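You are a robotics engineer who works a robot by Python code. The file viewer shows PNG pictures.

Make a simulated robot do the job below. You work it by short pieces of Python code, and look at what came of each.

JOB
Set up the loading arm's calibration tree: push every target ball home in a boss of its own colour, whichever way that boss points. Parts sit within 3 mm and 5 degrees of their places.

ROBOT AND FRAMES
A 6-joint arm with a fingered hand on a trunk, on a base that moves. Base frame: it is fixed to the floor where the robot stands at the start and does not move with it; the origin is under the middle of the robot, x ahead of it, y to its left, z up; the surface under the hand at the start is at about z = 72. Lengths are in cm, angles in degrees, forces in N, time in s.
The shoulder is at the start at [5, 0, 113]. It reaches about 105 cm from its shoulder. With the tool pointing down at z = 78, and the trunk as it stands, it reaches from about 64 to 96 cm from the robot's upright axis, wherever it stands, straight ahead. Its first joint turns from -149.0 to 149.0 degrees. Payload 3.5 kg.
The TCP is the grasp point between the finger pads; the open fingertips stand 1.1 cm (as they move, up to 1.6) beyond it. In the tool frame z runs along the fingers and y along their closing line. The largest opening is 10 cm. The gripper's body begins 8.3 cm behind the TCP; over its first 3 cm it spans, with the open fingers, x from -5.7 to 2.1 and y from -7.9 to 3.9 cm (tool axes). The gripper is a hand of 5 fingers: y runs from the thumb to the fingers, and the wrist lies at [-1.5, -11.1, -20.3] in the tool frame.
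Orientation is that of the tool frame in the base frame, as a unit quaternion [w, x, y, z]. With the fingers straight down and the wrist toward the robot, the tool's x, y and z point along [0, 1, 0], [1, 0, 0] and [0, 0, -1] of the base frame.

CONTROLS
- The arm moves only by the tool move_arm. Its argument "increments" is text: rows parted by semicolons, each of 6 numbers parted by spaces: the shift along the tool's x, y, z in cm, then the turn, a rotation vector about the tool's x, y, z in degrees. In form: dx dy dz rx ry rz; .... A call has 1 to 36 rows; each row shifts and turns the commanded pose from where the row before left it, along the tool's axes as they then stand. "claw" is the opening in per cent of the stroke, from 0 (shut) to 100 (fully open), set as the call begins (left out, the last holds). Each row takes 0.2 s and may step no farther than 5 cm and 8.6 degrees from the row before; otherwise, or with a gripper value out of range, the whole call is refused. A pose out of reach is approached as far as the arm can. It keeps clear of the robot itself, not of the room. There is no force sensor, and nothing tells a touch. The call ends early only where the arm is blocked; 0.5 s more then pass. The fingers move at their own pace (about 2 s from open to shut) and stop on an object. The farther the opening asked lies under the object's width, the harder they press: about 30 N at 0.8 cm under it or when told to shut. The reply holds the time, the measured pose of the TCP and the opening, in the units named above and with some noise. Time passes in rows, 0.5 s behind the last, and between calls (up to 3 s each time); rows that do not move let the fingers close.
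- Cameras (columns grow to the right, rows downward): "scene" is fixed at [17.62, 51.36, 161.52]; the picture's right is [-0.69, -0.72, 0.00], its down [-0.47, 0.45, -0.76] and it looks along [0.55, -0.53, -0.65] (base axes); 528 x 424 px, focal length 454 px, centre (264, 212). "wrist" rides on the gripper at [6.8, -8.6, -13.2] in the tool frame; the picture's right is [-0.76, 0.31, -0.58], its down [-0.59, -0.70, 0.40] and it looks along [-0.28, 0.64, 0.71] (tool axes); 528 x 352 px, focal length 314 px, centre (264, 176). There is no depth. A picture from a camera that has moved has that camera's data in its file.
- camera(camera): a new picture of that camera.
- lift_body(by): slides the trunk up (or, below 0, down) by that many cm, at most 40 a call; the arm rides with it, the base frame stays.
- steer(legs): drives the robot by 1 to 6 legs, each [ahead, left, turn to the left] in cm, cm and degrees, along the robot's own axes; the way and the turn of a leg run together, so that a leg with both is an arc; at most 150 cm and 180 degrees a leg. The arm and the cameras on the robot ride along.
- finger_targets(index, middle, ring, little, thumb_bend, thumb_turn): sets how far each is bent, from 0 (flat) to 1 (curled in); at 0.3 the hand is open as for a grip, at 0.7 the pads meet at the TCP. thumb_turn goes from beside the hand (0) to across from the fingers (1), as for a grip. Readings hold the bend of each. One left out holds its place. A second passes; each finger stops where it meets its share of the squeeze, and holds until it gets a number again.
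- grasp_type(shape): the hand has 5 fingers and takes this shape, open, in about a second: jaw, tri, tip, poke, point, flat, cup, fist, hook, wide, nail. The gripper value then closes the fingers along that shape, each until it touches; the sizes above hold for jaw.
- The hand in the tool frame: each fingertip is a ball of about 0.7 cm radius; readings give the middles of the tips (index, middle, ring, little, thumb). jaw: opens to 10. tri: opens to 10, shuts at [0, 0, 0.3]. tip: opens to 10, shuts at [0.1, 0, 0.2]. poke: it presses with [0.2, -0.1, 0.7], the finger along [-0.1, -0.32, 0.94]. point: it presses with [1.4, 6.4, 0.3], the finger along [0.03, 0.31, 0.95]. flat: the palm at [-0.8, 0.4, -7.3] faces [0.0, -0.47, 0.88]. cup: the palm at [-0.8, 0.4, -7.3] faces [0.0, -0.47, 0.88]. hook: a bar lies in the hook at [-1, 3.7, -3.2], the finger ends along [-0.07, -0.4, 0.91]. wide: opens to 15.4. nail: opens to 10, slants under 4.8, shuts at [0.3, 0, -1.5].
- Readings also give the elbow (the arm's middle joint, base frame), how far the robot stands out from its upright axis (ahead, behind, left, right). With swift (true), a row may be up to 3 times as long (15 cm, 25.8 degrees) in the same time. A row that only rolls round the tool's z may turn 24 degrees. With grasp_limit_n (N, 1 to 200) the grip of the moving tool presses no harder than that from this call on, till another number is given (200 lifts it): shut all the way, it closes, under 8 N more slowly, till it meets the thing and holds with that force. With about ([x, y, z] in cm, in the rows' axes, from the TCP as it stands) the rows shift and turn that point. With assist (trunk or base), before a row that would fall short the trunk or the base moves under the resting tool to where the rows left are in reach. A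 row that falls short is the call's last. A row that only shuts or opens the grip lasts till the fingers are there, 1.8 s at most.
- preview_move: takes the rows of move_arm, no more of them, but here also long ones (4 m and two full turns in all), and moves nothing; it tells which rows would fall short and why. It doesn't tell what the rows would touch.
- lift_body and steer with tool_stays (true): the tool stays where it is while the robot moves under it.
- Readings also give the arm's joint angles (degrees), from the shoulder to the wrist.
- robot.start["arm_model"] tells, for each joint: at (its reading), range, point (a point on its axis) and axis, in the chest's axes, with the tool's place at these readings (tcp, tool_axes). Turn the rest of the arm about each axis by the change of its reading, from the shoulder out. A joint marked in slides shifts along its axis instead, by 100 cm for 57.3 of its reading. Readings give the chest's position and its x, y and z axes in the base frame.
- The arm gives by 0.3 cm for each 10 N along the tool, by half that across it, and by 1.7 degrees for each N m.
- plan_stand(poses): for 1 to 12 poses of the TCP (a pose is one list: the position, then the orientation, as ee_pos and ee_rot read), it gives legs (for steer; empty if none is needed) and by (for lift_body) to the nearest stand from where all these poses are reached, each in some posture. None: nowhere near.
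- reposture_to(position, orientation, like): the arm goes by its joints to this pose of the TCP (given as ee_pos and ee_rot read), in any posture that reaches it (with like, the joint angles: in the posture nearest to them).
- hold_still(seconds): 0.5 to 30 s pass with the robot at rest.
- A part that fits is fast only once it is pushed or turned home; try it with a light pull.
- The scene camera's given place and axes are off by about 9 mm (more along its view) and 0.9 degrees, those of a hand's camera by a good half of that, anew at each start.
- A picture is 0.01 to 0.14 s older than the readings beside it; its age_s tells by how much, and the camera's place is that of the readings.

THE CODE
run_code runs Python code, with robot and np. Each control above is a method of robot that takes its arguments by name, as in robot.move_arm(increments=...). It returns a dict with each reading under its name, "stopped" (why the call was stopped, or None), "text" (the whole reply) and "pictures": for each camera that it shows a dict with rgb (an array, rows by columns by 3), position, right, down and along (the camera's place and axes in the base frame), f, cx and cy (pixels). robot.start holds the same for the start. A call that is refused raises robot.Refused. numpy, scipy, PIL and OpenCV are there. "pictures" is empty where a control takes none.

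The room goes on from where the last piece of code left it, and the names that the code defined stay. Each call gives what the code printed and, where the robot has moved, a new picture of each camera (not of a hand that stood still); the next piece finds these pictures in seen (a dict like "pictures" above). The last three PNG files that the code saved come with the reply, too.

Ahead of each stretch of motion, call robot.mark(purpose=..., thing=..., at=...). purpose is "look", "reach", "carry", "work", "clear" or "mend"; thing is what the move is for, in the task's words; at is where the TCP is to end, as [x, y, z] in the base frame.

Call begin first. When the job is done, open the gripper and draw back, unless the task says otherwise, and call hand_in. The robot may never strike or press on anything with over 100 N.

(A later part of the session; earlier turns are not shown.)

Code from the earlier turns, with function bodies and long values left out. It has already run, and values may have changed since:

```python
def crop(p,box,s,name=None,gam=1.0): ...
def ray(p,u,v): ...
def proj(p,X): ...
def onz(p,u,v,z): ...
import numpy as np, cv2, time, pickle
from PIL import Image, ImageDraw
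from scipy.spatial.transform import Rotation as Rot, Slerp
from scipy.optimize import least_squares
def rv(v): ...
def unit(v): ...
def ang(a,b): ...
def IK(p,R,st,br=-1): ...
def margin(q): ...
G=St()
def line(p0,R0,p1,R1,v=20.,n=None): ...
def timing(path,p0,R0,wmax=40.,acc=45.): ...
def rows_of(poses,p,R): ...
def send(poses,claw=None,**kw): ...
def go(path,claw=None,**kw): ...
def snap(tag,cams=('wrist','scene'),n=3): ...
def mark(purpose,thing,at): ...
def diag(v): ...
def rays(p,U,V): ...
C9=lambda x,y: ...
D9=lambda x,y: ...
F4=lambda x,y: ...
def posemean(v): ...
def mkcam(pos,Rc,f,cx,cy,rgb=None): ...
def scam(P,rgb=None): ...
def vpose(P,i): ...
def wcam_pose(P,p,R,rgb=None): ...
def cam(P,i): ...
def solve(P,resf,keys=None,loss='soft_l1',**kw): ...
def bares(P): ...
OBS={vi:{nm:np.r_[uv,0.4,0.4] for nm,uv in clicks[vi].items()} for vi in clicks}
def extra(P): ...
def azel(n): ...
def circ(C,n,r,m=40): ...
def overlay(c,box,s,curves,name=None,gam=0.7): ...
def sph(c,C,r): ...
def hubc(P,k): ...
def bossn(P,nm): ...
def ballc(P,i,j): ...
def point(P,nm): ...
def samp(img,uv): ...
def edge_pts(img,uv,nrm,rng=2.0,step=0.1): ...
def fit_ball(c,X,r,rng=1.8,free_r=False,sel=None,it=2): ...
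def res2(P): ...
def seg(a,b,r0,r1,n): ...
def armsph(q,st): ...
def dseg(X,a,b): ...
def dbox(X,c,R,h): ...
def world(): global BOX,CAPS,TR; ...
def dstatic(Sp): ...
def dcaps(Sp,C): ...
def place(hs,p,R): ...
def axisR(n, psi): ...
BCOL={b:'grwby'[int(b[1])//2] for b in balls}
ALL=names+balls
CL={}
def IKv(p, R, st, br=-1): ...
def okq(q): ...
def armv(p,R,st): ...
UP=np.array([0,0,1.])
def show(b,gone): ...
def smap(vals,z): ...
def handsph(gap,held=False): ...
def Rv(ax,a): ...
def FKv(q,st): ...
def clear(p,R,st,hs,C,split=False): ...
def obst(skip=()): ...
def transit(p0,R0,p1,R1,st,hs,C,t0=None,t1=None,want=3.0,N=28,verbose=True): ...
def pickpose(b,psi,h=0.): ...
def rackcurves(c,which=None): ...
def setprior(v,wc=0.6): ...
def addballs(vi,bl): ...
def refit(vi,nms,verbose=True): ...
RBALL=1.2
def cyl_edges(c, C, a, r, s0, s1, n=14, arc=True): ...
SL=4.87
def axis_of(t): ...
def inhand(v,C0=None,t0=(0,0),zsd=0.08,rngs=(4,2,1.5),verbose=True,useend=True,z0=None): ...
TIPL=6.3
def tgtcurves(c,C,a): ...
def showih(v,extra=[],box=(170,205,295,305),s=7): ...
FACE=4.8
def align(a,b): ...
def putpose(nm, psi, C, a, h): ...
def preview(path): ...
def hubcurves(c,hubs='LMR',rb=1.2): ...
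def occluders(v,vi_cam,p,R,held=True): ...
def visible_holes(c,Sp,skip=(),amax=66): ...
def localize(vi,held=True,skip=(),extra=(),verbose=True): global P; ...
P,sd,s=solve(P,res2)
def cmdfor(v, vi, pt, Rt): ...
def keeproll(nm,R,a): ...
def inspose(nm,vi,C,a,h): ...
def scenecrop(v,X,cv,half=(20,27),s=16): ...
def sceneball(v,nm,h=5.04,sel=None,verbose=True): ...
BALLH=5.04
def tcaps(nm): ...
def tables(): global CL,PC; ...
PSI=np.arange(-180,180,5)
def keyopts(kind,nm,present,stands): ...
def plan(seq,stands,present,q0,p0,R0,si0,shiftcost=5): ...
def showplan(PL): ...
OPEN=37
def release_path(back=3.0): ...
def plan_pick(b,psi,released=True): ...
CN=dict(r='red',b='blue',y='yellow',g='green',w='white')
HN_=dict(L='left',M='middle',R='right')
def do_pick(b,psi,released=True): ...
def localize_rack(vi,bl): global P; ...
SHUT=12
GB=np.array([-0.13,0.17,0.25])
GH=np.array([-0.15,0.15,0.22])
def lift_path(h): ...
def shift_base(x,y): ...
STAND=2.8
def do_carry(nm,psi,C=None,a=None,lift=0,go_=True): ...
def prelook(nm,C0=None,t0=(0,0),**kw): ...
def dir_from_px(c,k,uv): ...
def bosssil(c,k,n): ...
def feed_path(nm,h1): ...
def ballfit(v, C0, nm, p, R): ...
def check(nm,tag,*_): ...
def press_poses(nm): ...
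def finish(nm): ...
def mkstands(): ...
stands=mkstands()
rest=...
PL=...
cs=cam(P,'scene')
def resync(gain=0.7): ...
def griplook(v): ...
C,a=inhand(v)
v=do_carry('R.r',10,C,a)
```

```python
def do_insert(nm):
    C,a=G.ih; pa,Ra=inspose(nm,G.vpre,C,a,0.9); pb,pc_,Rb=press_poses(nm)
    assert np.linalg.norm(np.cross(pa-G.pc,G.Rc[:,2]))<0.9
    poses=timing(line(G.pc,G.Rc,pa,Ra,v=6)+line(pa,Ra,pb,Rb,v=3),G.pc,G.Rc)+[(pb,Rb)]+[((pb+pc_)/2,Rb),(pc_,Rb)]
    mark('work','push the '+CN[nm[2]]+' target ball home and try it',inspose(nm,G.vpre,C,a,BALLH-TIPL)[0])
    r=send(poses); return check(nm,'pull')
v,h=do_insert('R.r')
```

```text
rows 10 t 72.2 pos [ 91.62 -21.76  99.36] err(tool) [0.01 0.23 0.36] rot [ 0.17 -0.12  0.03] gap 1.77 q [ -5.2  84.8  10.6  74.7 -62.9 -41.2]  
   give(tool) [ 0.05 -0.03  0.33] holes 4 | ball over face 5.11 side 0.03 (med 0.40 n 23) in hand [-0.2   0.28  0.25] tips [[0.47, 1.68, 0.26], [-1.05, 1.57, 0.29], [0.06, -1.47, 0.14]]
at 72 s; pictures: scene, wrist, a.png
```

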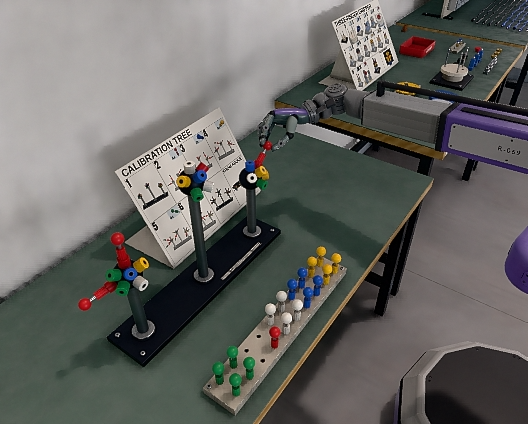

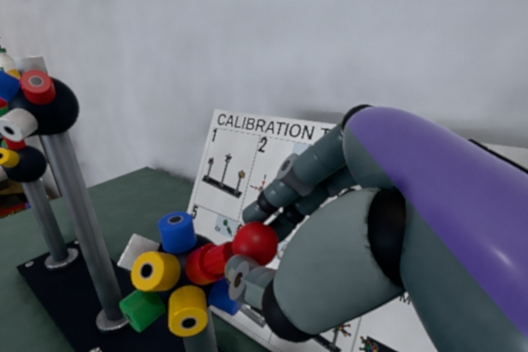

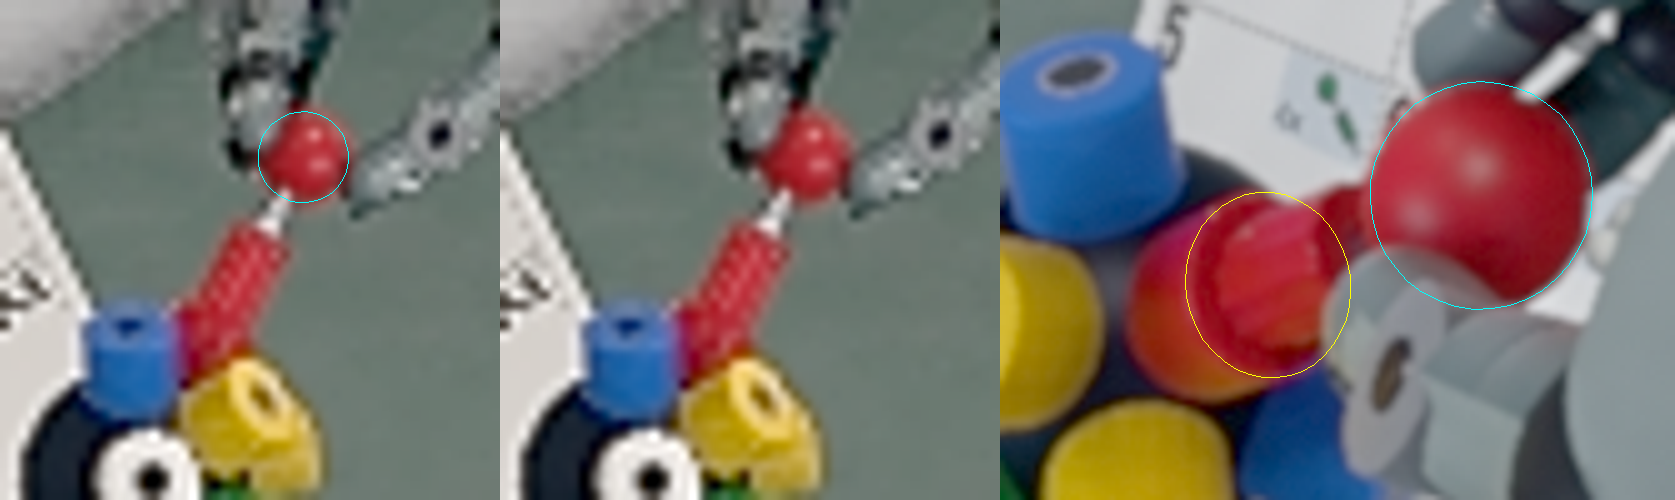

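```python
def do_pick(b,psi,released=True):
    pre,path,p1=plan_pick(b,psi,released)
    if released:
        mark('clear',CN[G.done[-1][1][2]]+' target ball, now home',pre[-1][0])
        r=send([(G.pc,G.Rc)],claw=OPEN)
    mark('reach',CN[BCOL[b]]+' target ball',p1)
    r=go(pre+path)
    assert not r['stopped'] and np.linalg.norm(G.pm-G.pc)<0.6
    v=snap('open '+b,n=2); setprior(v)
    c=wcam_pose(P,np.zeros(3),np.eye(3),v['wrist']['rgb'])
    uv,_,m,k=fit_ball(c,GB,1.2,rng=4,it=1); uv,_,m,k=fit_ball(c,c['position']+ray(c,*uv)*np.linalg.norm(GB-c['position']),1.2,rng=2)
    p,R=v['prior']; zb=(R.T@(point(P,b)-p))[2]; X=onz(c,*uv,zb); e=X-GB
    print('ball in open hand',X,'med %.2f n %d'%(m,k),'by readings',R.T@(point(P,b)-p))
    assert m<0.45 and np.abs(e).max()<0.6
    if abs(e[0])>0.09 or abs(e[1])>0.25: r=send([(G.pc+G.Rc@np.array([e[0],e[1],0]),G.Rc)])
    r=send([(G.pc,G.Rc)],claw=SHUT); print('tips',G.tips[[0,1,4]].tolist())
    G.held=b; G.present.discard(b)
    v=snap('grip '+b,n=2); setprior(v); return v
finish('R.r'); resync()
v=do_pick('B30',-50); ok=griplook(v)
if ok:
    GH=np.array([-0.17,0.2,0.23])
    v=do_carry('M.r',15,lift=3); prelook('M.r')
```

```text
transit len 55 (direct 51) rot 56 (direct 56) clear [2.2 2.8 3.  3.3 3.8 4.2 3.9 5.8 9.1 9.8 8.7 6.5 3.9 2.2] min 1.8 margin [ 92.3  41.8   7.5  90.   49.3 132. ] bend max -43
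pick B30 q [-54.7  77.2   6.5   5.7 -40.5  -9.2] clear at rack 1.06
rows 1 t 73.8 pos [ 91.65 -22.1   99.48] err(tool) [-0.08  0.02 -0.05] rot [ 0.13 -0.06  0.03] gap 3.73 q [ -5.   85.   10.6  74.6 -63.1 -41.1]  
rows 18 t 78.5 pos [58.62  8.48 79.5 ] err(tool) [-0.18 -0.14 -0.01] rot [0.03 0.11 0.1 ] gap 3.74 q [-54.5  77.2   6.4   5.9 -40.5  -9.4]  
ball in open hand [-0.02  0.28  0.24] med 0.19 n 39 by readings [-0.08  0.19  0.24]
rows 1 t 79.1 pos [58.58  8.81 79.35] err(tool) [-0.08  0.02  0.14] rot [0.03 0.11 0.1 ] gap 3.74 q [-54.7  77.3   6.4   5.8 -40.5  -9.2]  
rows 1 t 80.4 pos [58.59  8.81 79.34] err(tool) [-0.09  0.03  0.15] rot [0.03 0.11 0.1 ] gap 1.62 q [-54.7  77.3   6.4   5.8 -40.4  -9.2]  
tips [[0.8, 1.81, 0.37], [-1.09, 1.69, 0.42], [0.12, -1.39, 0.17]]
in hand C [-0.08  0.43  0.19] tilt deg [-0.3  -3.88] tip [-0.11  0.01  6.48] med 0.16 n 23/37
grip ok
transit len 44 (direct 42) rot 65 (direct 64) clear [1.9 2.9 4.1 5.1 6.7 8.7 7.3 6.3 6.1 5.5 3.4 3.2 2.4 2.1] min 1.8 margin [ 92.2  42.    7.6 104.9  71.3 157. ] bend max -34
q at standoff [-24.5  95.    6.8  59.1 -33.7 -14.5] home [-27.7  92.3   7.8  60.  -29.6 -15.8]
rows 15 t 84.8 pos [ 85.68  -4.75 112.4 ] err(tool) [ 0.05  0.25 -0.19] rot [-0.12  0.04  0.14] gap 1.66 q [-24.4  95.3   6.7  58.9 -33.7 -14.1]  
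   L.y res [-0.05  0.08] rms 4.5 con 249 ang 21 
   M.w1 res [-0.15  0.07] rms 6.1 con 279 ang 62 
   M.b res [ 0.07 -0.01] rms 4.6 con 175 ang 45 
   true-cmd (tool) [ 0.05  0.15 -0.06] [-0.19  0.03  0.11] holes 3
in hand C [-0.18  0.3   0.2 ] tilt deg [-1.17 -1.76] tip [-0.31  0.11  6.5 ] med 0.18 n 23/35
   tips [[0.66, 1.74, 0.32], [-1.21, 1.65, 0.35], [-0.01, -1.47, 0.17]] tip-hole (tool) [-0.08  0.09 -2.9 ] axis off 1.9
at 85 s; pictures: scene, wrist, a.png
```

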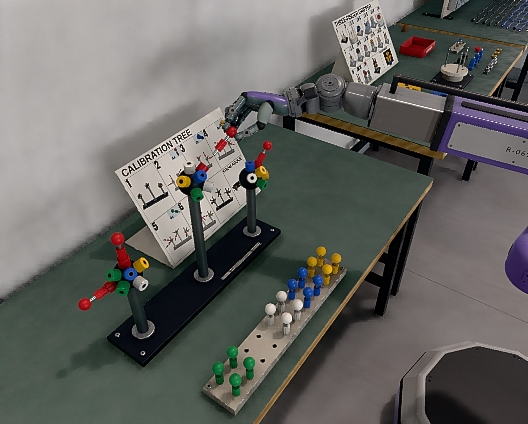

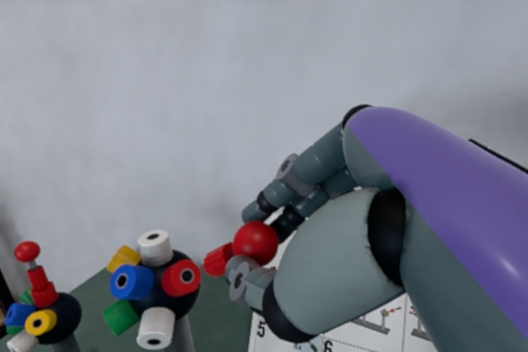

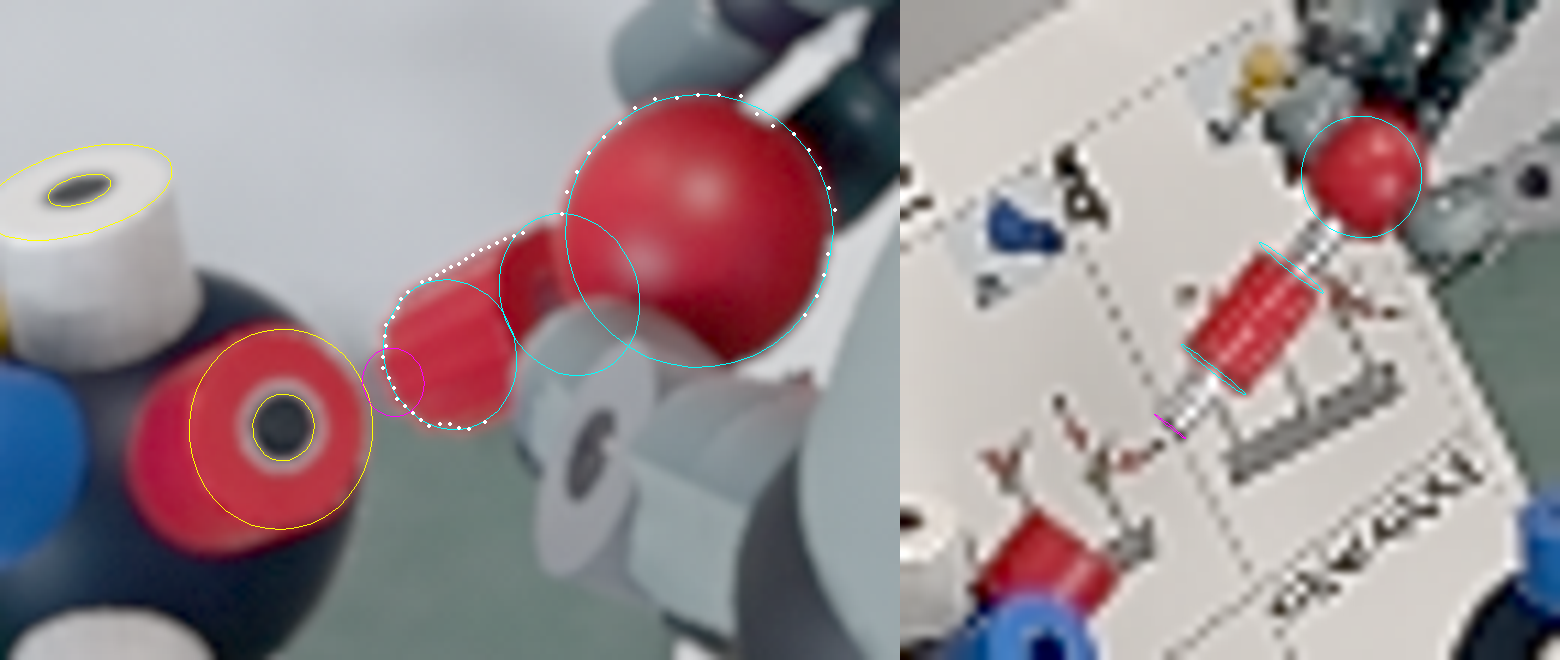

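```python
import shutil,os
def insert_ok(nm):
    v,h=do_insert(nm); os.replace('a.png','b.png'); Image.open('b.png').crop((500,0,1675,500)).resize((822,350),Image.LANCZOS).save('b.png')
    give=(v['Rc'].T@(v['pm']-v['pc']))[2]
    ok=4.9<h<5.2; print('HOME' if ok else 'NOT SURE',nm,'height %.2f'%h)
    if ok: finish(nm); resync()
    return ok
def fetch(b,psi,nm,psi2,shift=None):
    v=do_pick(b,psi)
    if not griplook(v): return False
    if shift is None:
        v=do_carry(nm,psi2,lift=3); prelook(nm)
    else:
        mark('carry',CN[nm[2]]+' target ball to a '+CN[nm[2]]+' boss of the '+HN_[nm[0]]+' hub',putpose(nm,psi2,GH,np.array([0,0,1.]),STAND)[0])
        go(lift_path(12)); v=shift_base(*shift); C,a=inhand(v)
        if ang(a,[0,0,1])>5: C,a=GH,np.array([0,0,1.])
        v=do_carry(nm,psi2,C,a); prelook(nm)
    return True
for psi in (40,50,60,70,80):
    p1,R1=putpose('R.b2',psi,GH,np.array([0,0,1.]),STAND); print(psi,IK(p1,R1,G.stand).round(1),CL['R.b2'][list(PSI).index(psi),[0,1+ALL.index('R.r')]],dstatic(armv(p1,R1,G.stand)).min().round(1))
if insert_ok('M.r'): fetch('B61',-40,'R.b2',55)
```

```text
40 [ -0.7  68.2  18.3 107.6 -83.6 -22.5] [3.65 5.9 ] 4.9
50 [ -0.3  69.4  17.8 101.5 -81.8 -12.5] [3.65 5.6 ] 6.8
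60 [ -0.   70.8  17.6  95.1 -81.1  -2.2] [3.65 5.25] 8.7
70 [  0.1  72.2  17.5  88.8 -81.5   8.2] [3.65 4.91] 10.6
80 [  0.1  73.7  17.7  82.7 -83.   18.5] [3.65 4.6 ] 12.4
rows 11 t 87.5 pos [ 85.74  -1.49 109.72] err(tool) [-0.09  0.15  0.27] rot [0.1  0.14 0.02] gap 1.55 q [-27.   92.2   7.2  63.8 -28.9 -18.6]  
   give(tool) [-0.08 -0.11  0.29] holes 3 | ball over face 5.08 side -0.03 (med 0.22 n 23) in hand [-0.13  0.38  0.29] tips [[0.72, 1.72, 0.43], [-1.13, 1.73, 0.45], [0.04, -1.49, 0.24]]
HOME M.r height 5.08
transit len 38 (direct 36) rot 62 (direct 62) clear [2.1 2.7 2.8 3.5 4.9 6.2 7.6 8.1 8.6 9.7 9.3 6.8 4.5 2.3] min 1.8 margin [104.4  40.8   4.3 101.3  70.5 154.4] bend max -31
pick B61 q [-42.6  75.9   3.5   7.8 -39.5 -12.6] clear at rack 0.65
rows 1 t 89.2 pos [ 85.44  -1.92 109.97] err(tool) [-0.03 -0.19 -0.21] rot [ 0.01 -0.13  0.05] gap 3.51 q [-26.9  92.2   7.2  63.6 -29.  -18.5]  
rows 15 t 92.6 pos [65.1  -4.2  79.66] err(tool) [ 0.07 -0.25 -0.17] rot [-0.18  0.19  0.07] gap 3.54 q [-42.5  75.9   3.2   8.1 -39.2 -12.7]  
ball in open hand [-0.15  0.31  0.29] med 0.23 n 39 by readings [-0.18  0.24  0.29]
rows 1 t 93.9 pos [65.09 -4.21 79.67] err(tool) [ 0.07 -0.26 -0.18] rot [-0.18  0.19  0.07] gap 1.57 q [-42.5  75.9   3.2   8.  -39.2 -12.7]  
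tips [[0.58, 1.63, 0.42], [-1.04, 1.71, 0.41], [-0.01, -1.45, 0.28]]
in hand C [-0.09  0.09 -0.07] tilt deg [0.03 0.04] tip [-0.09  0.09  6.23] med 0.25 n 23/22
grip ok
transit len 43 (direct 39) rot 109 (direct 106) clear [1.9 2.5 2.9 3.2 3.8 4.  3.1 3.3 3.5 3.6 4.1 3.4 2.4 2.3] min 1.8 margin [104.4  32.1   2.1  65.7  33.2 154.8] bend max -43
q at standoff [ -0.2  70.1  17.7  98.3 -81.3  -7.3] home [ -3.5  70.3  16.5  99.5 -78.2  -7.6]
rows 18 t 98.1 pos [ 96.07 -26.6   90.03] err(tool) [-0.24 -0.12 -0.14] rot [-0.22  0.22 -0.18] gap 1.56 q [  0.   70.   17.5  98.6 -81.4  -7.6]  
   R.y2 res [ 0.01 -0.04] rms 4.0 con 183 ang 42 
   true-cmd (tool) [-0.11 -0.12 -0.03] [-0.02  0.05 -0.06] holes 1
in hand C [-0.03 -0.24 -0.17] tilt deg [-1.78  4.32] tip [-0.22  0.23  6.11] med 0.33 n 23/27
   tips [[0.63, 1.44, 0.39], [-1.09, 1.56, 0.36], [0.04, -1.77, 0.28]] tip-hole (tool) [-0.15 -0.08 -3.24] axis off 4.7
at 98 s; pictures: scene, wrist, b.png, a.png
```

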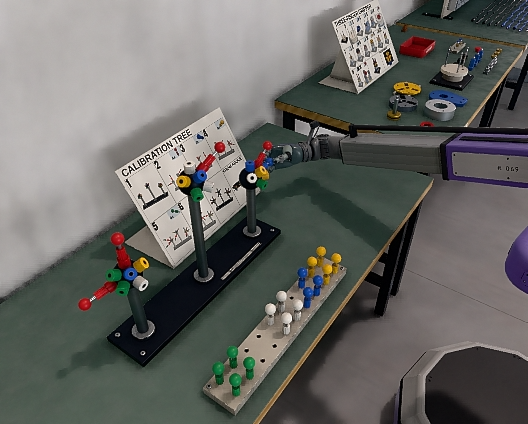

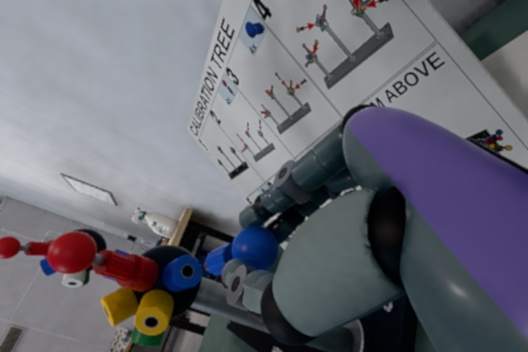

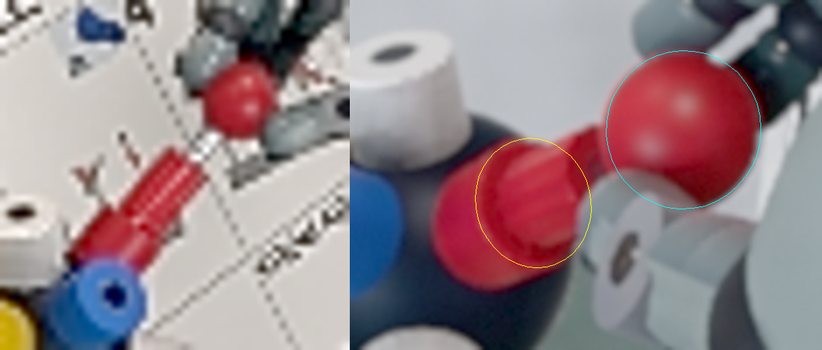

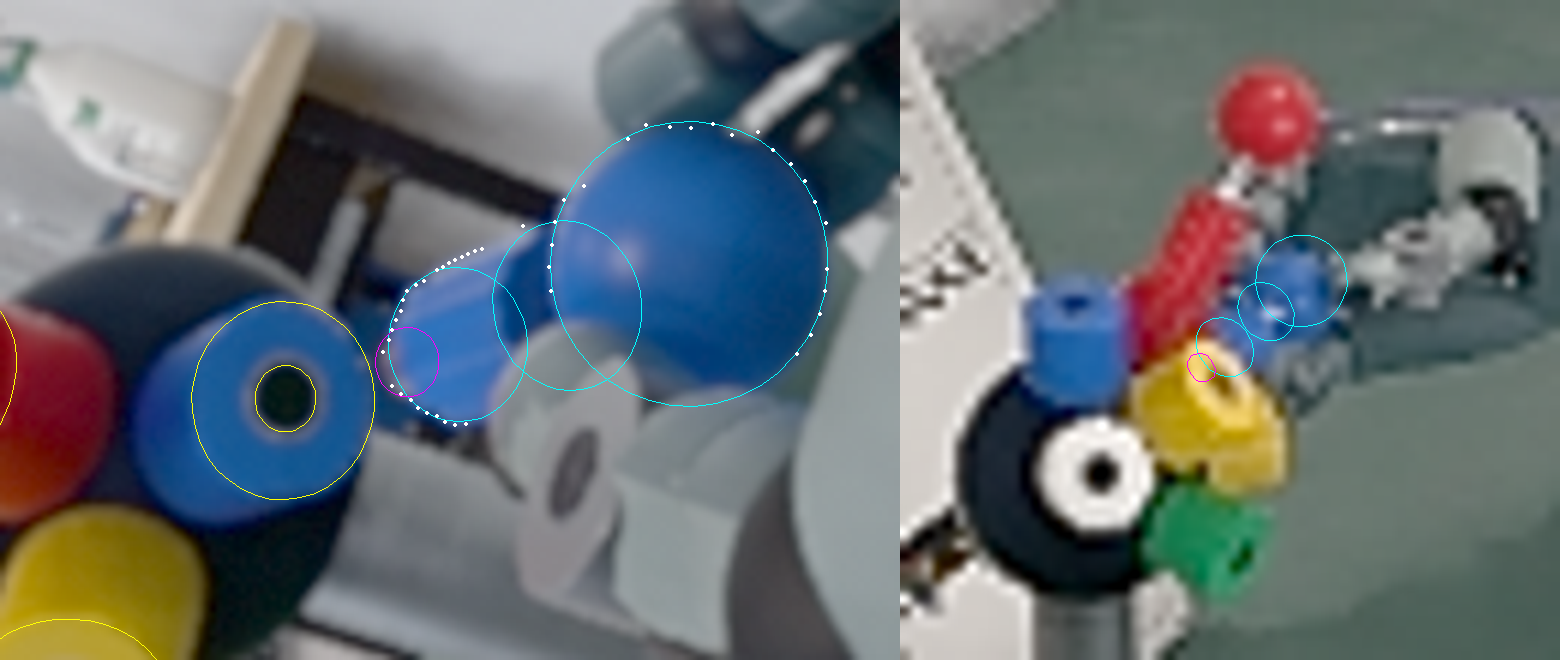

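```python
def thumb_vis(c,v):
    th=v['tips'][4]; occ=[(np.array([0.03,th[1],0.3]),0.98),(np.array([0.05,th[1]-0.6,-1.0]),1.1),(np.array([0,th[1]-1.2,-2.3]),1.15),(np.array([-0.15,-3.0,-6.3]),1.85)]
    def vis(uv):
        D=unit(rays(c,uv[:,0],uv[:,1])); ok=np.ones(len(uv),bool)
        for X,r in occ: ok&=np.linalg.norm(np.cross(D,X-c['position']),axis=1)>r
        return ok
    return vis
def inhand(v,C0=None,t0=(0,0),zsd=0.05,rngs=(4,2.5,1.8),verbose=True,useend=True,z0=None,img=None):
    c=wcam_pose(P,np.zeros(3),np.eye(3),v['wrist']['rgb'] if img is None else img); vis=thumb_vis(c,v)
    C0=np.array(GH if C0 is None else C0,float); z0=0.23 if z0 is None else z0; x=np.r_[C0[:2],z0,t0,0.]
    def mdl(x):
        C=x[:3];a=axis_of(x[3:5]); ub=proj(c,sph(c,C,RBALL))[:-1]; nb=unit(ub-proj(c,C))
        us,ns=cyl_edges(c,C,a,0.8,2.5,SL); nn=np.r_[nb,ns]; return np.r_[ub,us]+nn*x[5],nn
    for rng in rngs:
        uv,nn=mdl(x); e,g=edge_pts(c['rgb'],uv,nn,rng); ok=(g>5)&vis(uv)
        D=unit(rays(c,uv[39:,0],uv[39:,1])); ok[39:]&=np.linalg.norm(np.cross(D,x[:3]-c['position']),axis=1)>1.3
        if not useend: ok[67:]=False
        w=np.sqrt(np.minimum(g,25)/25)
        def res(x):
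            r=(((mdl(x)[0]-e)*nn).sum(1)*w)[ok]/0.35; r=np.sign(r)*np.sqrt(np.log1p(r*r))
            return np.r_[r,(x[2]-z0)/zsd*2,(x[3:5]-t0)/0.1,x[5]/0.3]
        s=least_squares(res,x); x=s.x
    a=axis_of(x[3:5]); med=np.median(np.abs((((mdl(x)[0]-e)*nn).sum(1))[ok]))
    if verbose: print('in hand C',x[:3],'tilt deg',np.degrees(x[3:5]),'tip',x[:3]+a*TIPL,'bias %.2f med %.2f n %d/%d'%(x[5],med,ok[:39].sum(),ok[39:].sum()))
    v['ih']=(x[:3],a); v['ihe']=e[ok]
    return x[:3],a
for v in G.views:
    if v['tag'] in('pre L.r2','pre R.r','pre M.r','pre R.b2','grip B61','lift B21'): print(v['tag'],end=' '); inhand(v)
v=G.views[G.vpre]; rgb=v['wrist']['rgb']
bl=(rgb[...,2]-0.5*(rgb[...,0]+rgb[...,1]))[...,None]*np.ones(3)
inhand(v,img=bl); C,a=inhand(v)
i1=showih(v,box=(190,220,285,290),s=9); i2=crop(v['wrist'],(190,220,285,290),9,gam=0.5)
Image.fromarray(np.concatenate([i1,i2],1)).save('a.png')
```

```text
lift B21 in hand C [-0.47  0.1   0.23] tilt deg [ 0.47 -0.73] tip [-0.42  0.02  6.53] bias -0.02 med 0.18 n 26/33
pre L.r2 in hand C [-0.24  0.04  0.23] tilt deg [1.65 0.22] tip [-0.06  0.06  6.52] bias 0.14 med 0.14 n 27/34
pre L.r2 in hand C [-0.24  0.12  0.23] tilt deg [ 1.4  -0.25] tip [-0.09  0.1   6.52] bias 0.11 med 0.14 n 27/36
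pre R.r in hand C [-0.17  0.23  0.23] tilt deg [-0.24  1.09] tip [-0.19  0.35  6.53] bias 0.06 med 0.16 n 24/32
pre M.r in hand C [-0.19  0.31  0.23] tilt deg [-1.22 -1.73] tip [-0.32  0.12  6.52] bias 0.08 med 0.20 n 23/35
grip B61 in hand C [-0.23  0.25  0.23] tilt deg [-0.24  0.25] tip [-0.26  0.27  6.53] bias 0.56 med 0.18 n 23/24
pre R.b2 in hand C [-0.21 -0.02  0.22] tilt deg [-1.64  3.95] tip [-0.4   0.41  6.51] bias 0.66 med 0.20 n 24/29
in hand C [-0.25 -0.05  0.23] tilt deg [-1.73  4.55] tip [-0.44  0.45  6.51] bias 0.56 med 0.17 n 26/33
in hand C [-0.21 -0.02  0.22] tilt deg [-1.64  3.95] tip [-0.4   0.41  6.51] bias 0.66 med 0.20 n 24/29
at 98 s; pictures: a.png
```

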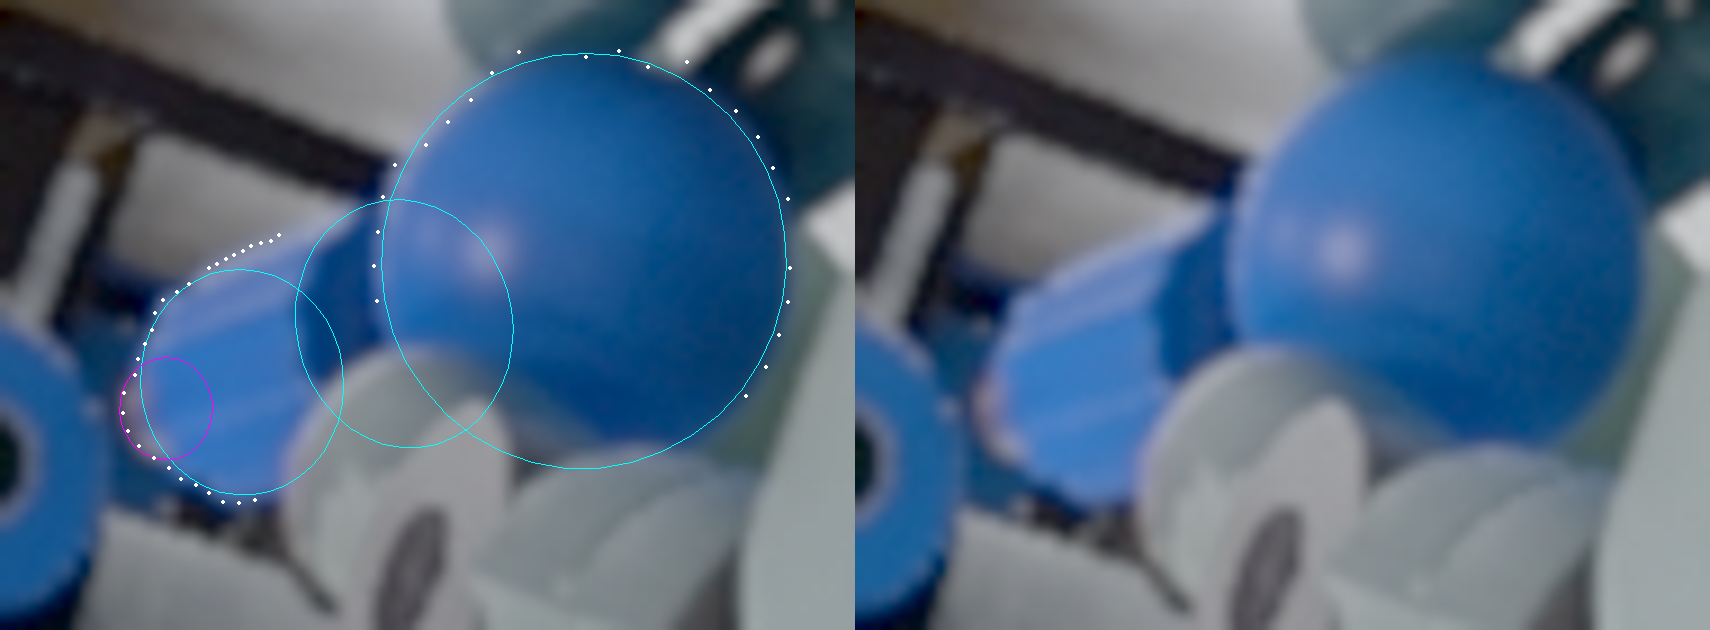

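```python
def prelook(nm,C0=None,t0=(0,0),**kw):
    vi=G.vpre; v=G.views[vi]
    _vh=globals()['visible_holes']
    p,R=localize(vi,skip=[nm],extra=[nm]); C,a=inhand(v,C0=C0,t0=t0,**kw); G.ih=(C,a)
    print('   tips',v['tips'][[0,1,4]].tolist(),'tip-hole (tool)',R.T@(p+R@(C+a*TIPL)-hubc(P,nm[0])-bossn(P,nm)*FACE),'axis off %.1f'%ang(R@a,-bossn(P,nm)))
    c=cam(P,vi); box=(160,210,290,300); s=6
    im=overlay(c,box,s,hubcurves(c,nm[0])+tgtcurves(c,p+R@C,R@a),gam=0.55); d=ImageDraw.Draw(im)
    for e in (v['ihe']-box[:2])*s: d.ellipse([e[0]-1.5,e[1]-1.5,e[0]+1.5,e[1]+1.5],fill='white')
    cs=scam(P,v['scene']['rgb']); u=proj(cs,p+R@(C+a*4)).astype(int); bx=(u[0]-27,u[1]-27,u[0]+27,u[1]+27)
    i2=overlay(cs,bx,10,tgtcurves(cs,p+R@C,R@a),gam=0.6)
    Image.fromarray(np.concatenate([im,i2],1)).save('a.png')
prelook('R.b2')
insert_ok('R.b2')
```

```text
R.y2 res [-0.02  0.06] rms 4.0 con 183 ang 42 
   R.b2 res [ 0.04 -0.12] rms 2.6 con 99 ang 24 
   true-cmd (tool) [-0.12 -0.12  0.  ] [-0.03  0.05 -0.06] holes 2
in hand C [-0.21 -0.02  0.22] tilt deg [-1.64  3.95] tip [-0.4   0.41  6.51] bias 0.66 med 0.20 n 24/29
   tips [[0.63, 1.44, 0.39], [-1.09, 1.56, 0.36], [0.04, -1.77, 0.28]] tip-hole (tool) [-0.34  0.1  -2.82] axis off 4.3
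rows 11 t 100.7 pos [ 94.7  -22.99  91.23] err(tool) [ 0.01 -0.22  0.26] rot [-0.13  0.04 -0.14] gap 1.44 q [ -2.8  70.2  17.6 100.2 -82.9  -7. ]  
   give(tool) [ 0.18 -0.11  0.18] holes 1 | ball over face 5.22 side 0.04 (med 0.25 n 21) in hand [-0.37  0.13  0.29] tips [[0.61, 1.53, 0.35], [-1.11, 1.62, 0.34], [0.03, -1.58, 0.34]]
NOT SURE R.b2 height 5.22
at 101 s; pictures: scene, wrist, b.png
```

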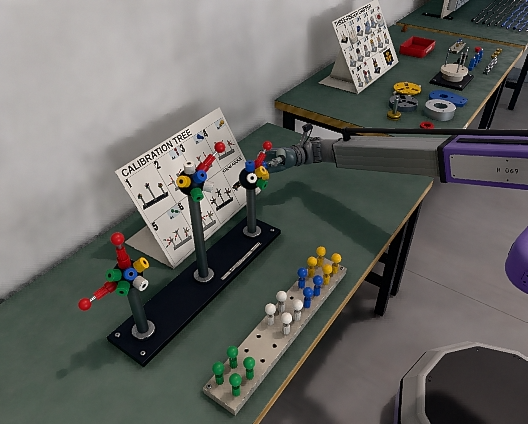

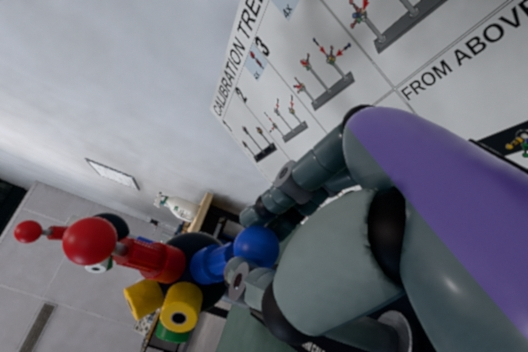

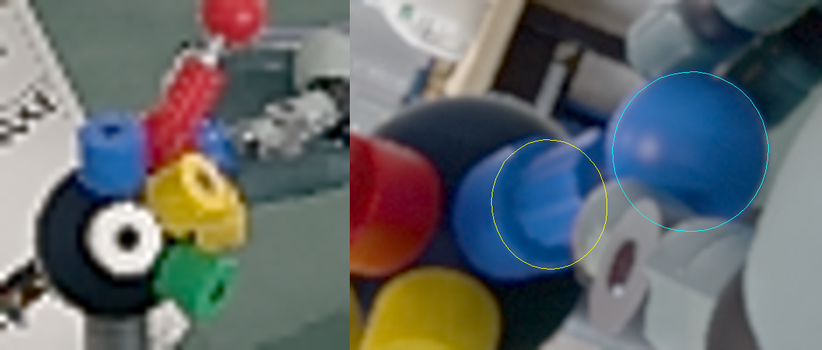

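```python
def ballfit(v,C0,nm,p,R):
    c=wcam_pose(P,np.zeros(3),np.eye(3),v['wrist']['rgb']); vis=thumb_vis(c,v)
    n=R.T@bossn(P,nm); F=R.T@(hubc(P,nm[0])-p)+n*FACE
    def pts(X,b=0):
        uv=proj(c,sph(c,X,RBALL))[:-1]; nn=unit(uv-proj(c,X)); return uv+nn*b,nn,vis(uv)
    hs=np.arange(4.4,7,0.05); sc=[]; im=v['wrist']['rgb'][180:330,170:340].astype(float)
    for h in hs:
        uv,nn,ok=pts(F+n*h,0.3); g=np.linalg.norm(samp(im,uv+nn*1.2-[170,180])-samp(im,uv-nn*1.2-[170,180]),axis=1)
        sc.append(np.sqrt(g[ok]).sum()/max(ok.sum(),15))
    X=F+n*hs[np.argmax(sc)]; e1=unit(np.cross(n,X-c['position'])); x=np.array([hs[np.argmax(sc)],0,0.3])
    for rng in(3,2):
        uv,nn,ok=pts(F+n*x[0]+e1*x[1],x[2]); e,g=edge_pts(c['rgb'],uv,nn,rng); ok&=g>4; w=np.sqrt(np.minimum(g,25)/25)
        s=least_squares(lambda x:np.r_[(((pts(F+n*x[0]+e1*x[1],x[2])[0]-e)*nn).sum(1)*w)[ok],(x[2]-0.3)*0.5],x,loss='soft_l1',f_scale=0.35); x=s.x
    return x,F+n*x[0]+e1*x[1],np.median(np.abs(s.fun)),ok.sum()
vi=len(G.views)-1; v=G.views[vi]; p,R=localize(vi,skip=['R.b2']); c=cam(P,vi)
Xr=hubc(P,'R')+bossn(P,'R.r')*(FACE+BALLH); print('red ball',fit_ball(c,Xr,1.2,free_r=True,rng=3),proj(c,Xr))
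print(ballfit(v,None,'R.b2',p,R)); OBS.pop(vi); P.pop(('v',vi))
n=bossn(P,'R.b2');F=hubc(P,'R')+n*FACE
i1=overlay(c,(180,215,290,295),8,tgtcurves(c,F+n*BALLH,-n)[:3]+[(circ(F,n,1.2),'yellow')],gam=0.5); i2=crop(c,(180,215,290,295),8,gam=0.5)
Image.fromarray(np.concatenate([i1,i2],1)).save('a.png')
```

```text
R.y2 res [ 0.01 -0.  ] rms 4.5 con 190 ang 44 
   true-cmd (tool) [ 0.06 -0.23  0.19] [ 0.01  0.02 -0.02] holes 1
red ball (array([ 90.86, 240.18]), np.float64(1.2624358628390169), np.float64(0.30121517974226025), np.int64(38)) [ 91.36 241.84]
(array([5.11, 0.04, 0.94]), array([-0.38,  0.14,  0.4 ]), np.float64(0.26242612626100653), np.int64(24))
at 101 s; pictures: a.png
```

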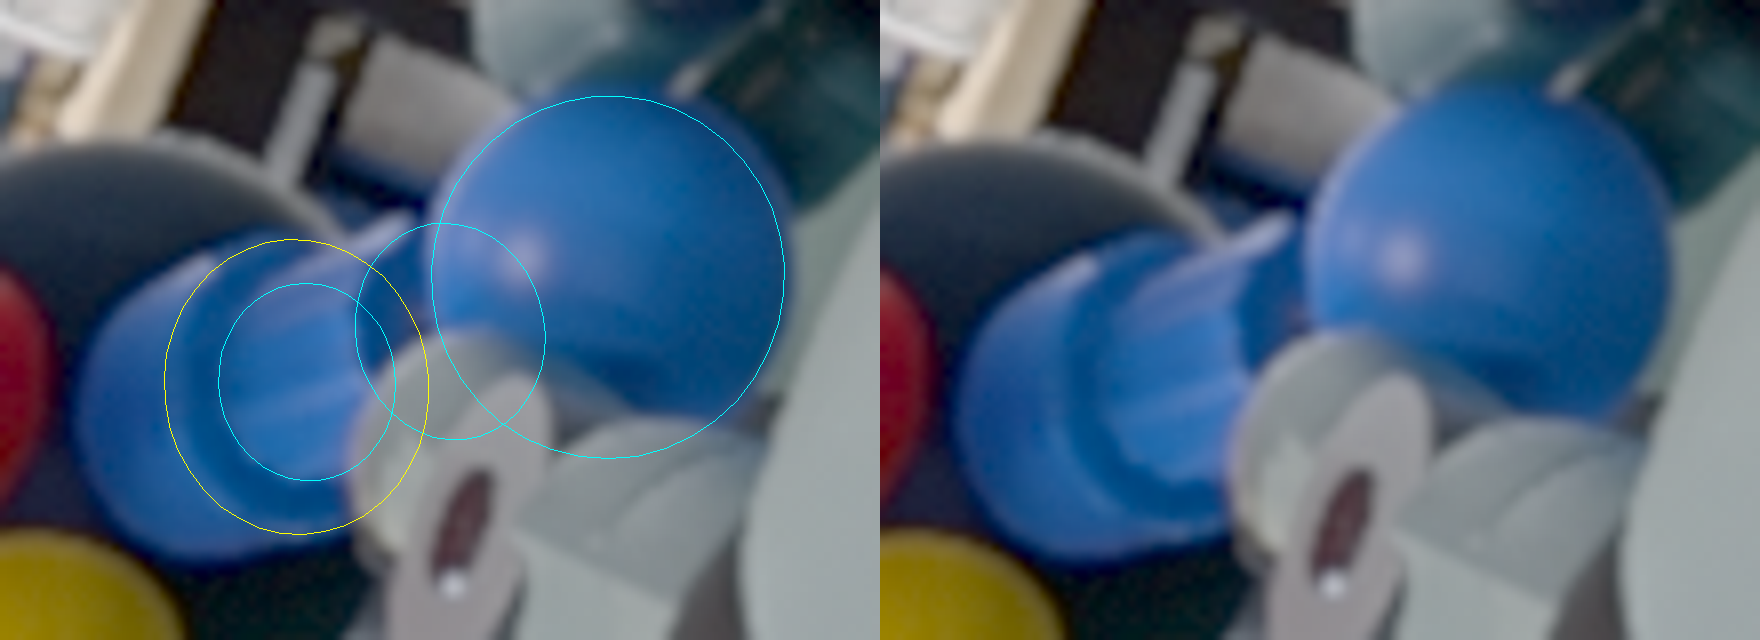

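```python
finish('R.b2'); resync(0.5)
def mkstands():
    s=np.array([G.stand]+[[x,y,113,0] for x in(-3,0,2,5) for y in(-26,-20,-14,-8,0,6,12,18)],float)
    return s
stands=mkstands(); res=[]
for bb,bo in [(['B71','B60','B70'],['R.b1','M.b','L.b']),(['B60','B71','B70'],['R.b1','M.b','L.b']),(['B71','B60','B70'],['M.b','R.b1','L.b'])]:
    SEQ=list(zip(bb,bo))+rest
    c_,PL=plan(SEQ,stands,G.present,G.q,G.pc,G.Rc,0);print(c_); res.append((c_,PL))
c_,PL=min(res,key=lambda x:x[0]); showplan(PL)
```

```text
103.04760600837685
102.850283256973
102.81750301034643
B71 [ 15. -49.] -50 cl 1.1 -> M.b   [  0. -14.] -40 [ -8. 100.   3.  52. -33. -81.] cl 3.7 20.0
B60 [  0. -14.] -35 cl 1.1 -> R.b1  [  0. -14.] -30 [  6. 101.  18.  27. -75. -47.] cl 3.7 18.0
B70 [  0. -14.] -50 cl 1.0 -> L.b   [  0. -14.] -80 [-34.  95.   8.   4. -39. -69.] cl 3.7 16.5
B81 [  0. -14.] -50 cl 1.1 -> R.y2  [  0. -14.] 0 [ 24.  67.  17. 126. -80. -77.] cl 3.7 5.3
B80 [  0. -14.] -50 cl 1.0 -> R.y1  [  0. -14.] -40 [  20.   87.    9.   83.  -65. -109.] cl 3.2 17.4
B91 [  0. -14.] -55 cl 1.4 -> L.y   [  0. -14.] -50 [  -9.   83.    9.   95.  -58. -115.] cl 3.3 7.0
B90 [  0. -14.] -50 cl 13.3 -> M.y   [  0. -14.] -80 [-32. 103.  17. -32. -75. -43.] cl 3.7 17.9
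B11 [  0. -14.] -45 cl 0.6 -> R.g   [  0. -14.] -80 [ 18.  67.   7. 110. -72. 157.] cl 3.7 11.2
B10 [  0. -14.] -35 cl 1.1 -> M.g   [  0. -14.] -100 [-30.  80.   3. -86. -24. -45.] cl 3.2 18.8
B01 [  0. -14.] -55 cl 1.4 -> L.g2  [  0. -14.] -90 [-52.  81.  17. -69. -65. -34.] cl 3.7 17.5
B00 [  0. -14.] -50 cl 13.6 -> L.g1  [2. 6.] -90 [-32.  97.  18. -27. -84. -40.] cl 3.7 15.7
B41 [2. 6.] -50 cl 1.1 -> L.w   [2. 6.] -80 [ -5.  61.   1. 127. -56. 140.] cl 3.5 6.7
B40 [2. 6.] -50 cl 1.0 -> M.w1  [2. 6.] -40 [  7. 110.  18.  30. -88. -52.] cl 3.7 15.4
B51 [2. 6.] -50 cl 1.2 -> R.w   [2. 6.] -80 [  13.   94.    6.   26.  -49. -115.] cl 3.3 13.0
B50 [2. 6.] -75 cl 9.0 -> M.w2  [2. 6.] -50 [  21.   66.   12.  141. -100. -140.] cl 3.7 5.0
at 101 s; pictures: none, as the robot has not moved
```

```python
TODO=[('B71','M.b'),('B60','R.b1'),('B70','L.b')]+rest
def nextrolls(seq):
    c_,PL=plan(seq,np.array([G.stand]),G.present,IK(G.pc,G.Rc,G.stand),G.pc,G.Rc,0); return [x[3] for x in PL]
v=do_pick('B71',-50)
if griplook(v):
    nm='M.b'
    mark('carry','blue target ball to the blue boss of the middle hub',putpose(nm,-40,GH,np.array([0,0,1.]),STAND)[0])
    go(lift_path(12)); v=shift_base(0.8,-14.5); C,a=inhand(v)
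    ps=nextrolls([(None,nm)]+TODO[1:8]); print(ps)
    if ps:
        v=do_carry(nm,ps[0],C,a); prelook(nm)
```

```text
transit len 40 (direct 36) rot 113 (direct 109) clear [2.2 3.1 2.9 3.8 3.8 3.5 4.  3.  3.4 3.9 3.5 2.8 2.7 2.1] min 1.8 margin [110.9  31.7   0.3  64.6  30.  137.2] bend max -46
pick B71 q [-36.1  75.5   2.7  21.6 -43.2 -36.3] clear at rack 1.06
Traceback (most recent call last):
  File "code65", line 5, in <module>
    v=do_pick('B71',-50)
  File "code59", line 3, in do_pick
    pre,path,p1=plan_pick(b,psi,released)
                ~~~~~~~~~^^^^^^^^^^^^^^^^
  File "code42", line 12, in plan_pick
    assert G.lastclear.min()>0.9 and G.lastmargin.min()>0.4 and cl>0.35 and margin(IK(p1,R1,G.stand)).min()>0.4
           ^^^^^^^^^^^^^^^^^^^^^^^^^^^^^^^^^^^^^^^^^^^^^^^^^^^^^^^^^^^^^^^^^^^^^^^^^^^^^^^^^^^^^^^^^^^^^^^^^^^^
AssertionError
at 101 s; pictures: none, as the robot has not moved
```

```python
def plan_pick(b,psi,released=True):
    p1,R1=pickpose(b,psi); pa=p1+UP*2.8; hs=handsph(OPEN/10+0.1)
    if released: pre,p0,t0=release_path(2.7)
    else: pre,p0,t0=[],G.pc,None
    tr=transit(p0,G.Rc,pa,R1,G.stand,hs,obst(),t0,UP); fin=line(pa,R1,p1,R1,v=7)
    cl=clear(np.array([a[0] for a in fin]),np.array([a[1] for a in fin]),G.stand,hs,obst([b])).min()
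    print('pick',b,'q',IK(p1,R1,G.stand).round(1),'clear at rack %.2f'%cl)
    assert G.lastclear.min()>0.9 and G.lastmargin.min()>0.25 and cl>0.35 and margin(IK(p1,R1,G.stand)).min()>0.3
    return pre,tr+fin,p1
v=do_pick('B71',-50)
if griplook(v):
    nm='M.b'
    mark('carry','blue target ball to the blue boss of the middle hub',putpose(nm,-40,GH,np.array([0,0,1.]),STAND)[0])
    go(lift_path(12)); v=shift_base(0.8,-14.5); C,a=inhand(v)
    ps=nextrolls([(None,nm)]+TODO[1:8]); print(ps)
    if ps:
        v=do_carry(nm,ps[0],C,a); prelook(nm)
```

```text
transit len 40 (direct 35) rot 112 (direct 109) clear [2.  2.7 2.8 3.4 3.5 2.9 3.6 3.  3.4 3.9 4.  2.9 2.6 2. ] min 1.8 margin [110.9  31.9   0.5  64.5  30.2 137.2] bend max -46
pick B71 q [-36.1  75.5   2.7  21.6 -43.2 -36.3] clear at rack 1.06
rows 1 t 102.2 pos [ 94.9  -23.25  91.13] err(tool) [ 0.06 -0.11 -0.09] rot [-0.24 -0.07 -0.1 ] gap 3.62 q [ -2.7  70.1  17.7 100.1 -82.9  -7. ]  
rows 20 t 106.5 pos [66.01 -8.79 79.66] err(tool) [ 0.03 -0.22 -0.17] rot [ 0.22 -0.06 -0.26] gap 3.62 q [-35.9  75.6   2.5  21.8 -43.4 -36.7]  
ball in open hand [-0.11  0.37  0.27] med 0.20 n 37 by readings [-0.13  0.27  0.27]
rows 1 t 108.6 pos [66.05 -8.78 79.66] err(tool) [-0.   -0.19 -0.17] rot [ 0.11 -0.03 -0.15] gap 1.68 q [-35.9  75.6   2.6  21.8 -43.5 -36.7]  
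tips [[0.5, 1.5, 0.5], [-1.14, 1.55, 0.44], [-0.03, -1.7, 0.21]]
in hand C [-0.26  0.13  0.22] tilt deg [0.81 2.58] tip [-0.17  0.41  6.52] bias 0.55 med 0.24 n 25/30
grip ok
rows 7 t 110.6 pos [65.91 -8.85 91.51] err(tool) [ 0.09 -0.32 -0.02] rot [ 0.11 -0.03 -0.15] gap 1.58 q [-35.8  88.8   1.6  17.9 -55.9 -30.8]  
ride clearance 4.4
None t 113.2 chest [  1.07 -14.25 113.    -0.29] odo [0.86, -14.35, -0.3] pos [51.4  25.42 91.58] q [-35.8  88.8   1.5  18.  -55.9 -30.9]
predicted [51.6  26.02 91.49] rot diff [-0.19  0.17  0.14]
cam-derived vs cmd [-0.01 -0.12  0.01] [-0.08  0.16 -0.03] | read vs cmd [-0.1  -0.25  0.04] [-0.19  0.17  0.09]
in hand C [-0.32  0.11  0.23] tilt deg [0.76 2.71] tip [-0.24  0.4   6.52] bias 0.24 med 0.13 n 27/34
[np.int64(-40), np.int64(-40), np.int64(-30), np.int64(-50), np.int64(-90), np.int64(-50), np.int64(0), np.int64(-50), np.int64(-40), np.int64(-55), np.int64(-50), np.int64(-50), np.int64(-80), np.int64(-45), np.int64(-90)]
transit len 39 (direct 39) rot 48 (direct 48) clear [ 6.6  6.6  7.8  9.8 11.8 14.  14.6 13.1 11.3  8.5  6.4  4.8  3.2  2.1] min 1.8 margin [111.2  37.5   2.  119.7  59.2  97. ] bend max -32
q at standoff [ -9.6  99.8   2.9  44.3 -31.8 -75. ] home [ -9.6  96.    4.7  48.9 -29.1 -80.3]
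rows 12 t 117.0 pos [ 76.1    5.12 113.19] err(tool) [ 0.07 -0.05  0.  ] rot [-0.08 -0.18 -0.21] gap 1.65 q [ -9.6  99.7   2.8  44.7 -31.8 -75.6]  
   M.g res [ 0.01 -0.02] rms 4.1 con 81 ang 54 
   M.w2 res [-0.05  0.04] rms 3.6 con 228 ang 56 
   M.b res [ 0.09 -0.04] rms 6.7 con 153 ang 24 
   true-cmd (tool) [ 0.09 -0.08  0.08] [-0.   -0.   -0.11] holes 3
in hand C [-0.35  0.13  0.22] tilt deg [2.09 3.64] tip [-0.12  0.52  6.51] bias 0.22 med 0.21 n 25/34
   tips [[0.6, 1.43, 0.31], [-1.02, 1.59, 0.35], [0.01, -1.73, 0.3]] tip-hole (tool) [ 0.18 -0.09 -2.73] axis off 1.6
at 117 s; pictures: scene, wrist, a.png
```

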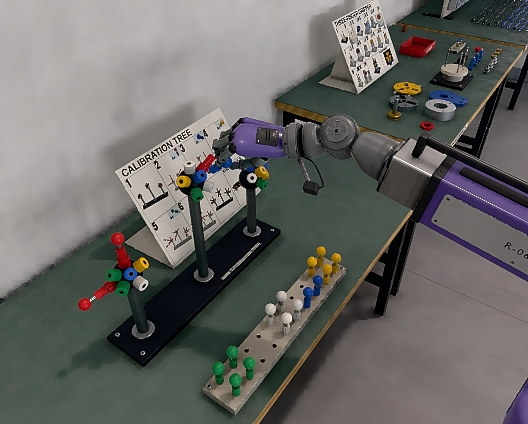

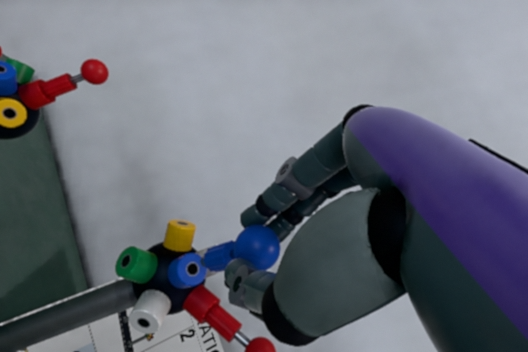

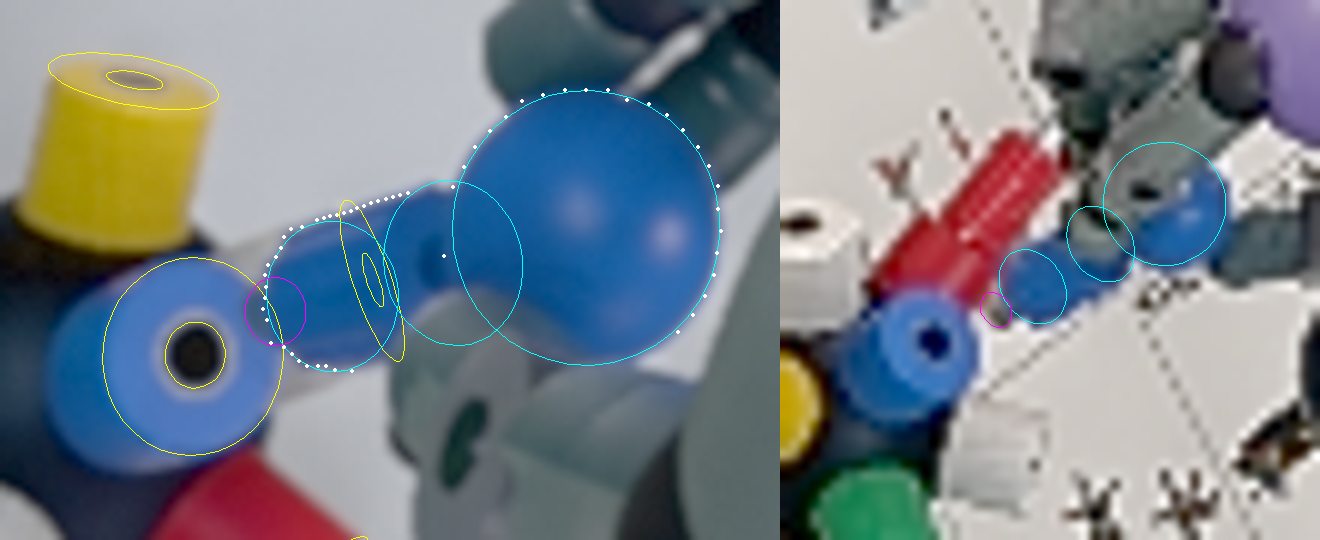

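```python
GB=np.array([-0.09,0.17,0.25]); GH=np.array([-0.2,0.17,0.23])
def step(shift=None):
    # push home the target in hand, then bring the next one before its boss
    nm=TODO[0][1]; assert nm==G.nm
    if not insert_ok(nm): return
    TODO.pop(0); bring(shift)
def bring(shift=None):
    if not TODO: return
    b,nm=TODO[0]
    if shift is None:
        for k in (4,2,1):
            ps=nextrolls(TODO[:k])
            if ps: break
        print(b,nm,[int(x) for x in ps]); fetch(b,ps[0],nm,ps[1])
    else:
        v=do_pick(b,shift[2])
        if not griplook(v): return
        mark('carry',CN[nm[2]]+' target ball to a '+CN[nm[2]]+' boss of the '+HN_[nm[0]]+' hub',putpose(nm,-90,GH,np.array([0,0,1.]),STAND)[0])
        go(lift_path(12)); v=shift_base(*shift[:2]); C,a=inhand(v)
        ps=nextrolls([(None,nm)]+TODO[1:5]); print([int(x) for x in ps])
        v=do_carry(nm,ps[0],C,a); prelook(nm)
step()
```

```text
rows 10 t 119.6 pos [ 78.83   5.6  110.95] err(tool) [ 0.    0.02 -0.01] rot [-0.05  0.1  -0.2 ] gap 1.41 q [-10.2  97.1   4.1  44.8 -28.7 -77. ]  
   give(tool) [-0.08  0.06 -0.11] holes 2 | ball over face 5.64 side -0.10 (med 0.16 n 25) in hand [-0.34 -0.02  0.16] tips [[0.57, 1.37, 0.34], [-1.08, 1.47, 0.36], [-0.02, -1.79, 0.28]]
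NOT SURE M.b height 5.64
at 120 s; pictures: scene, wrist, b.png
```

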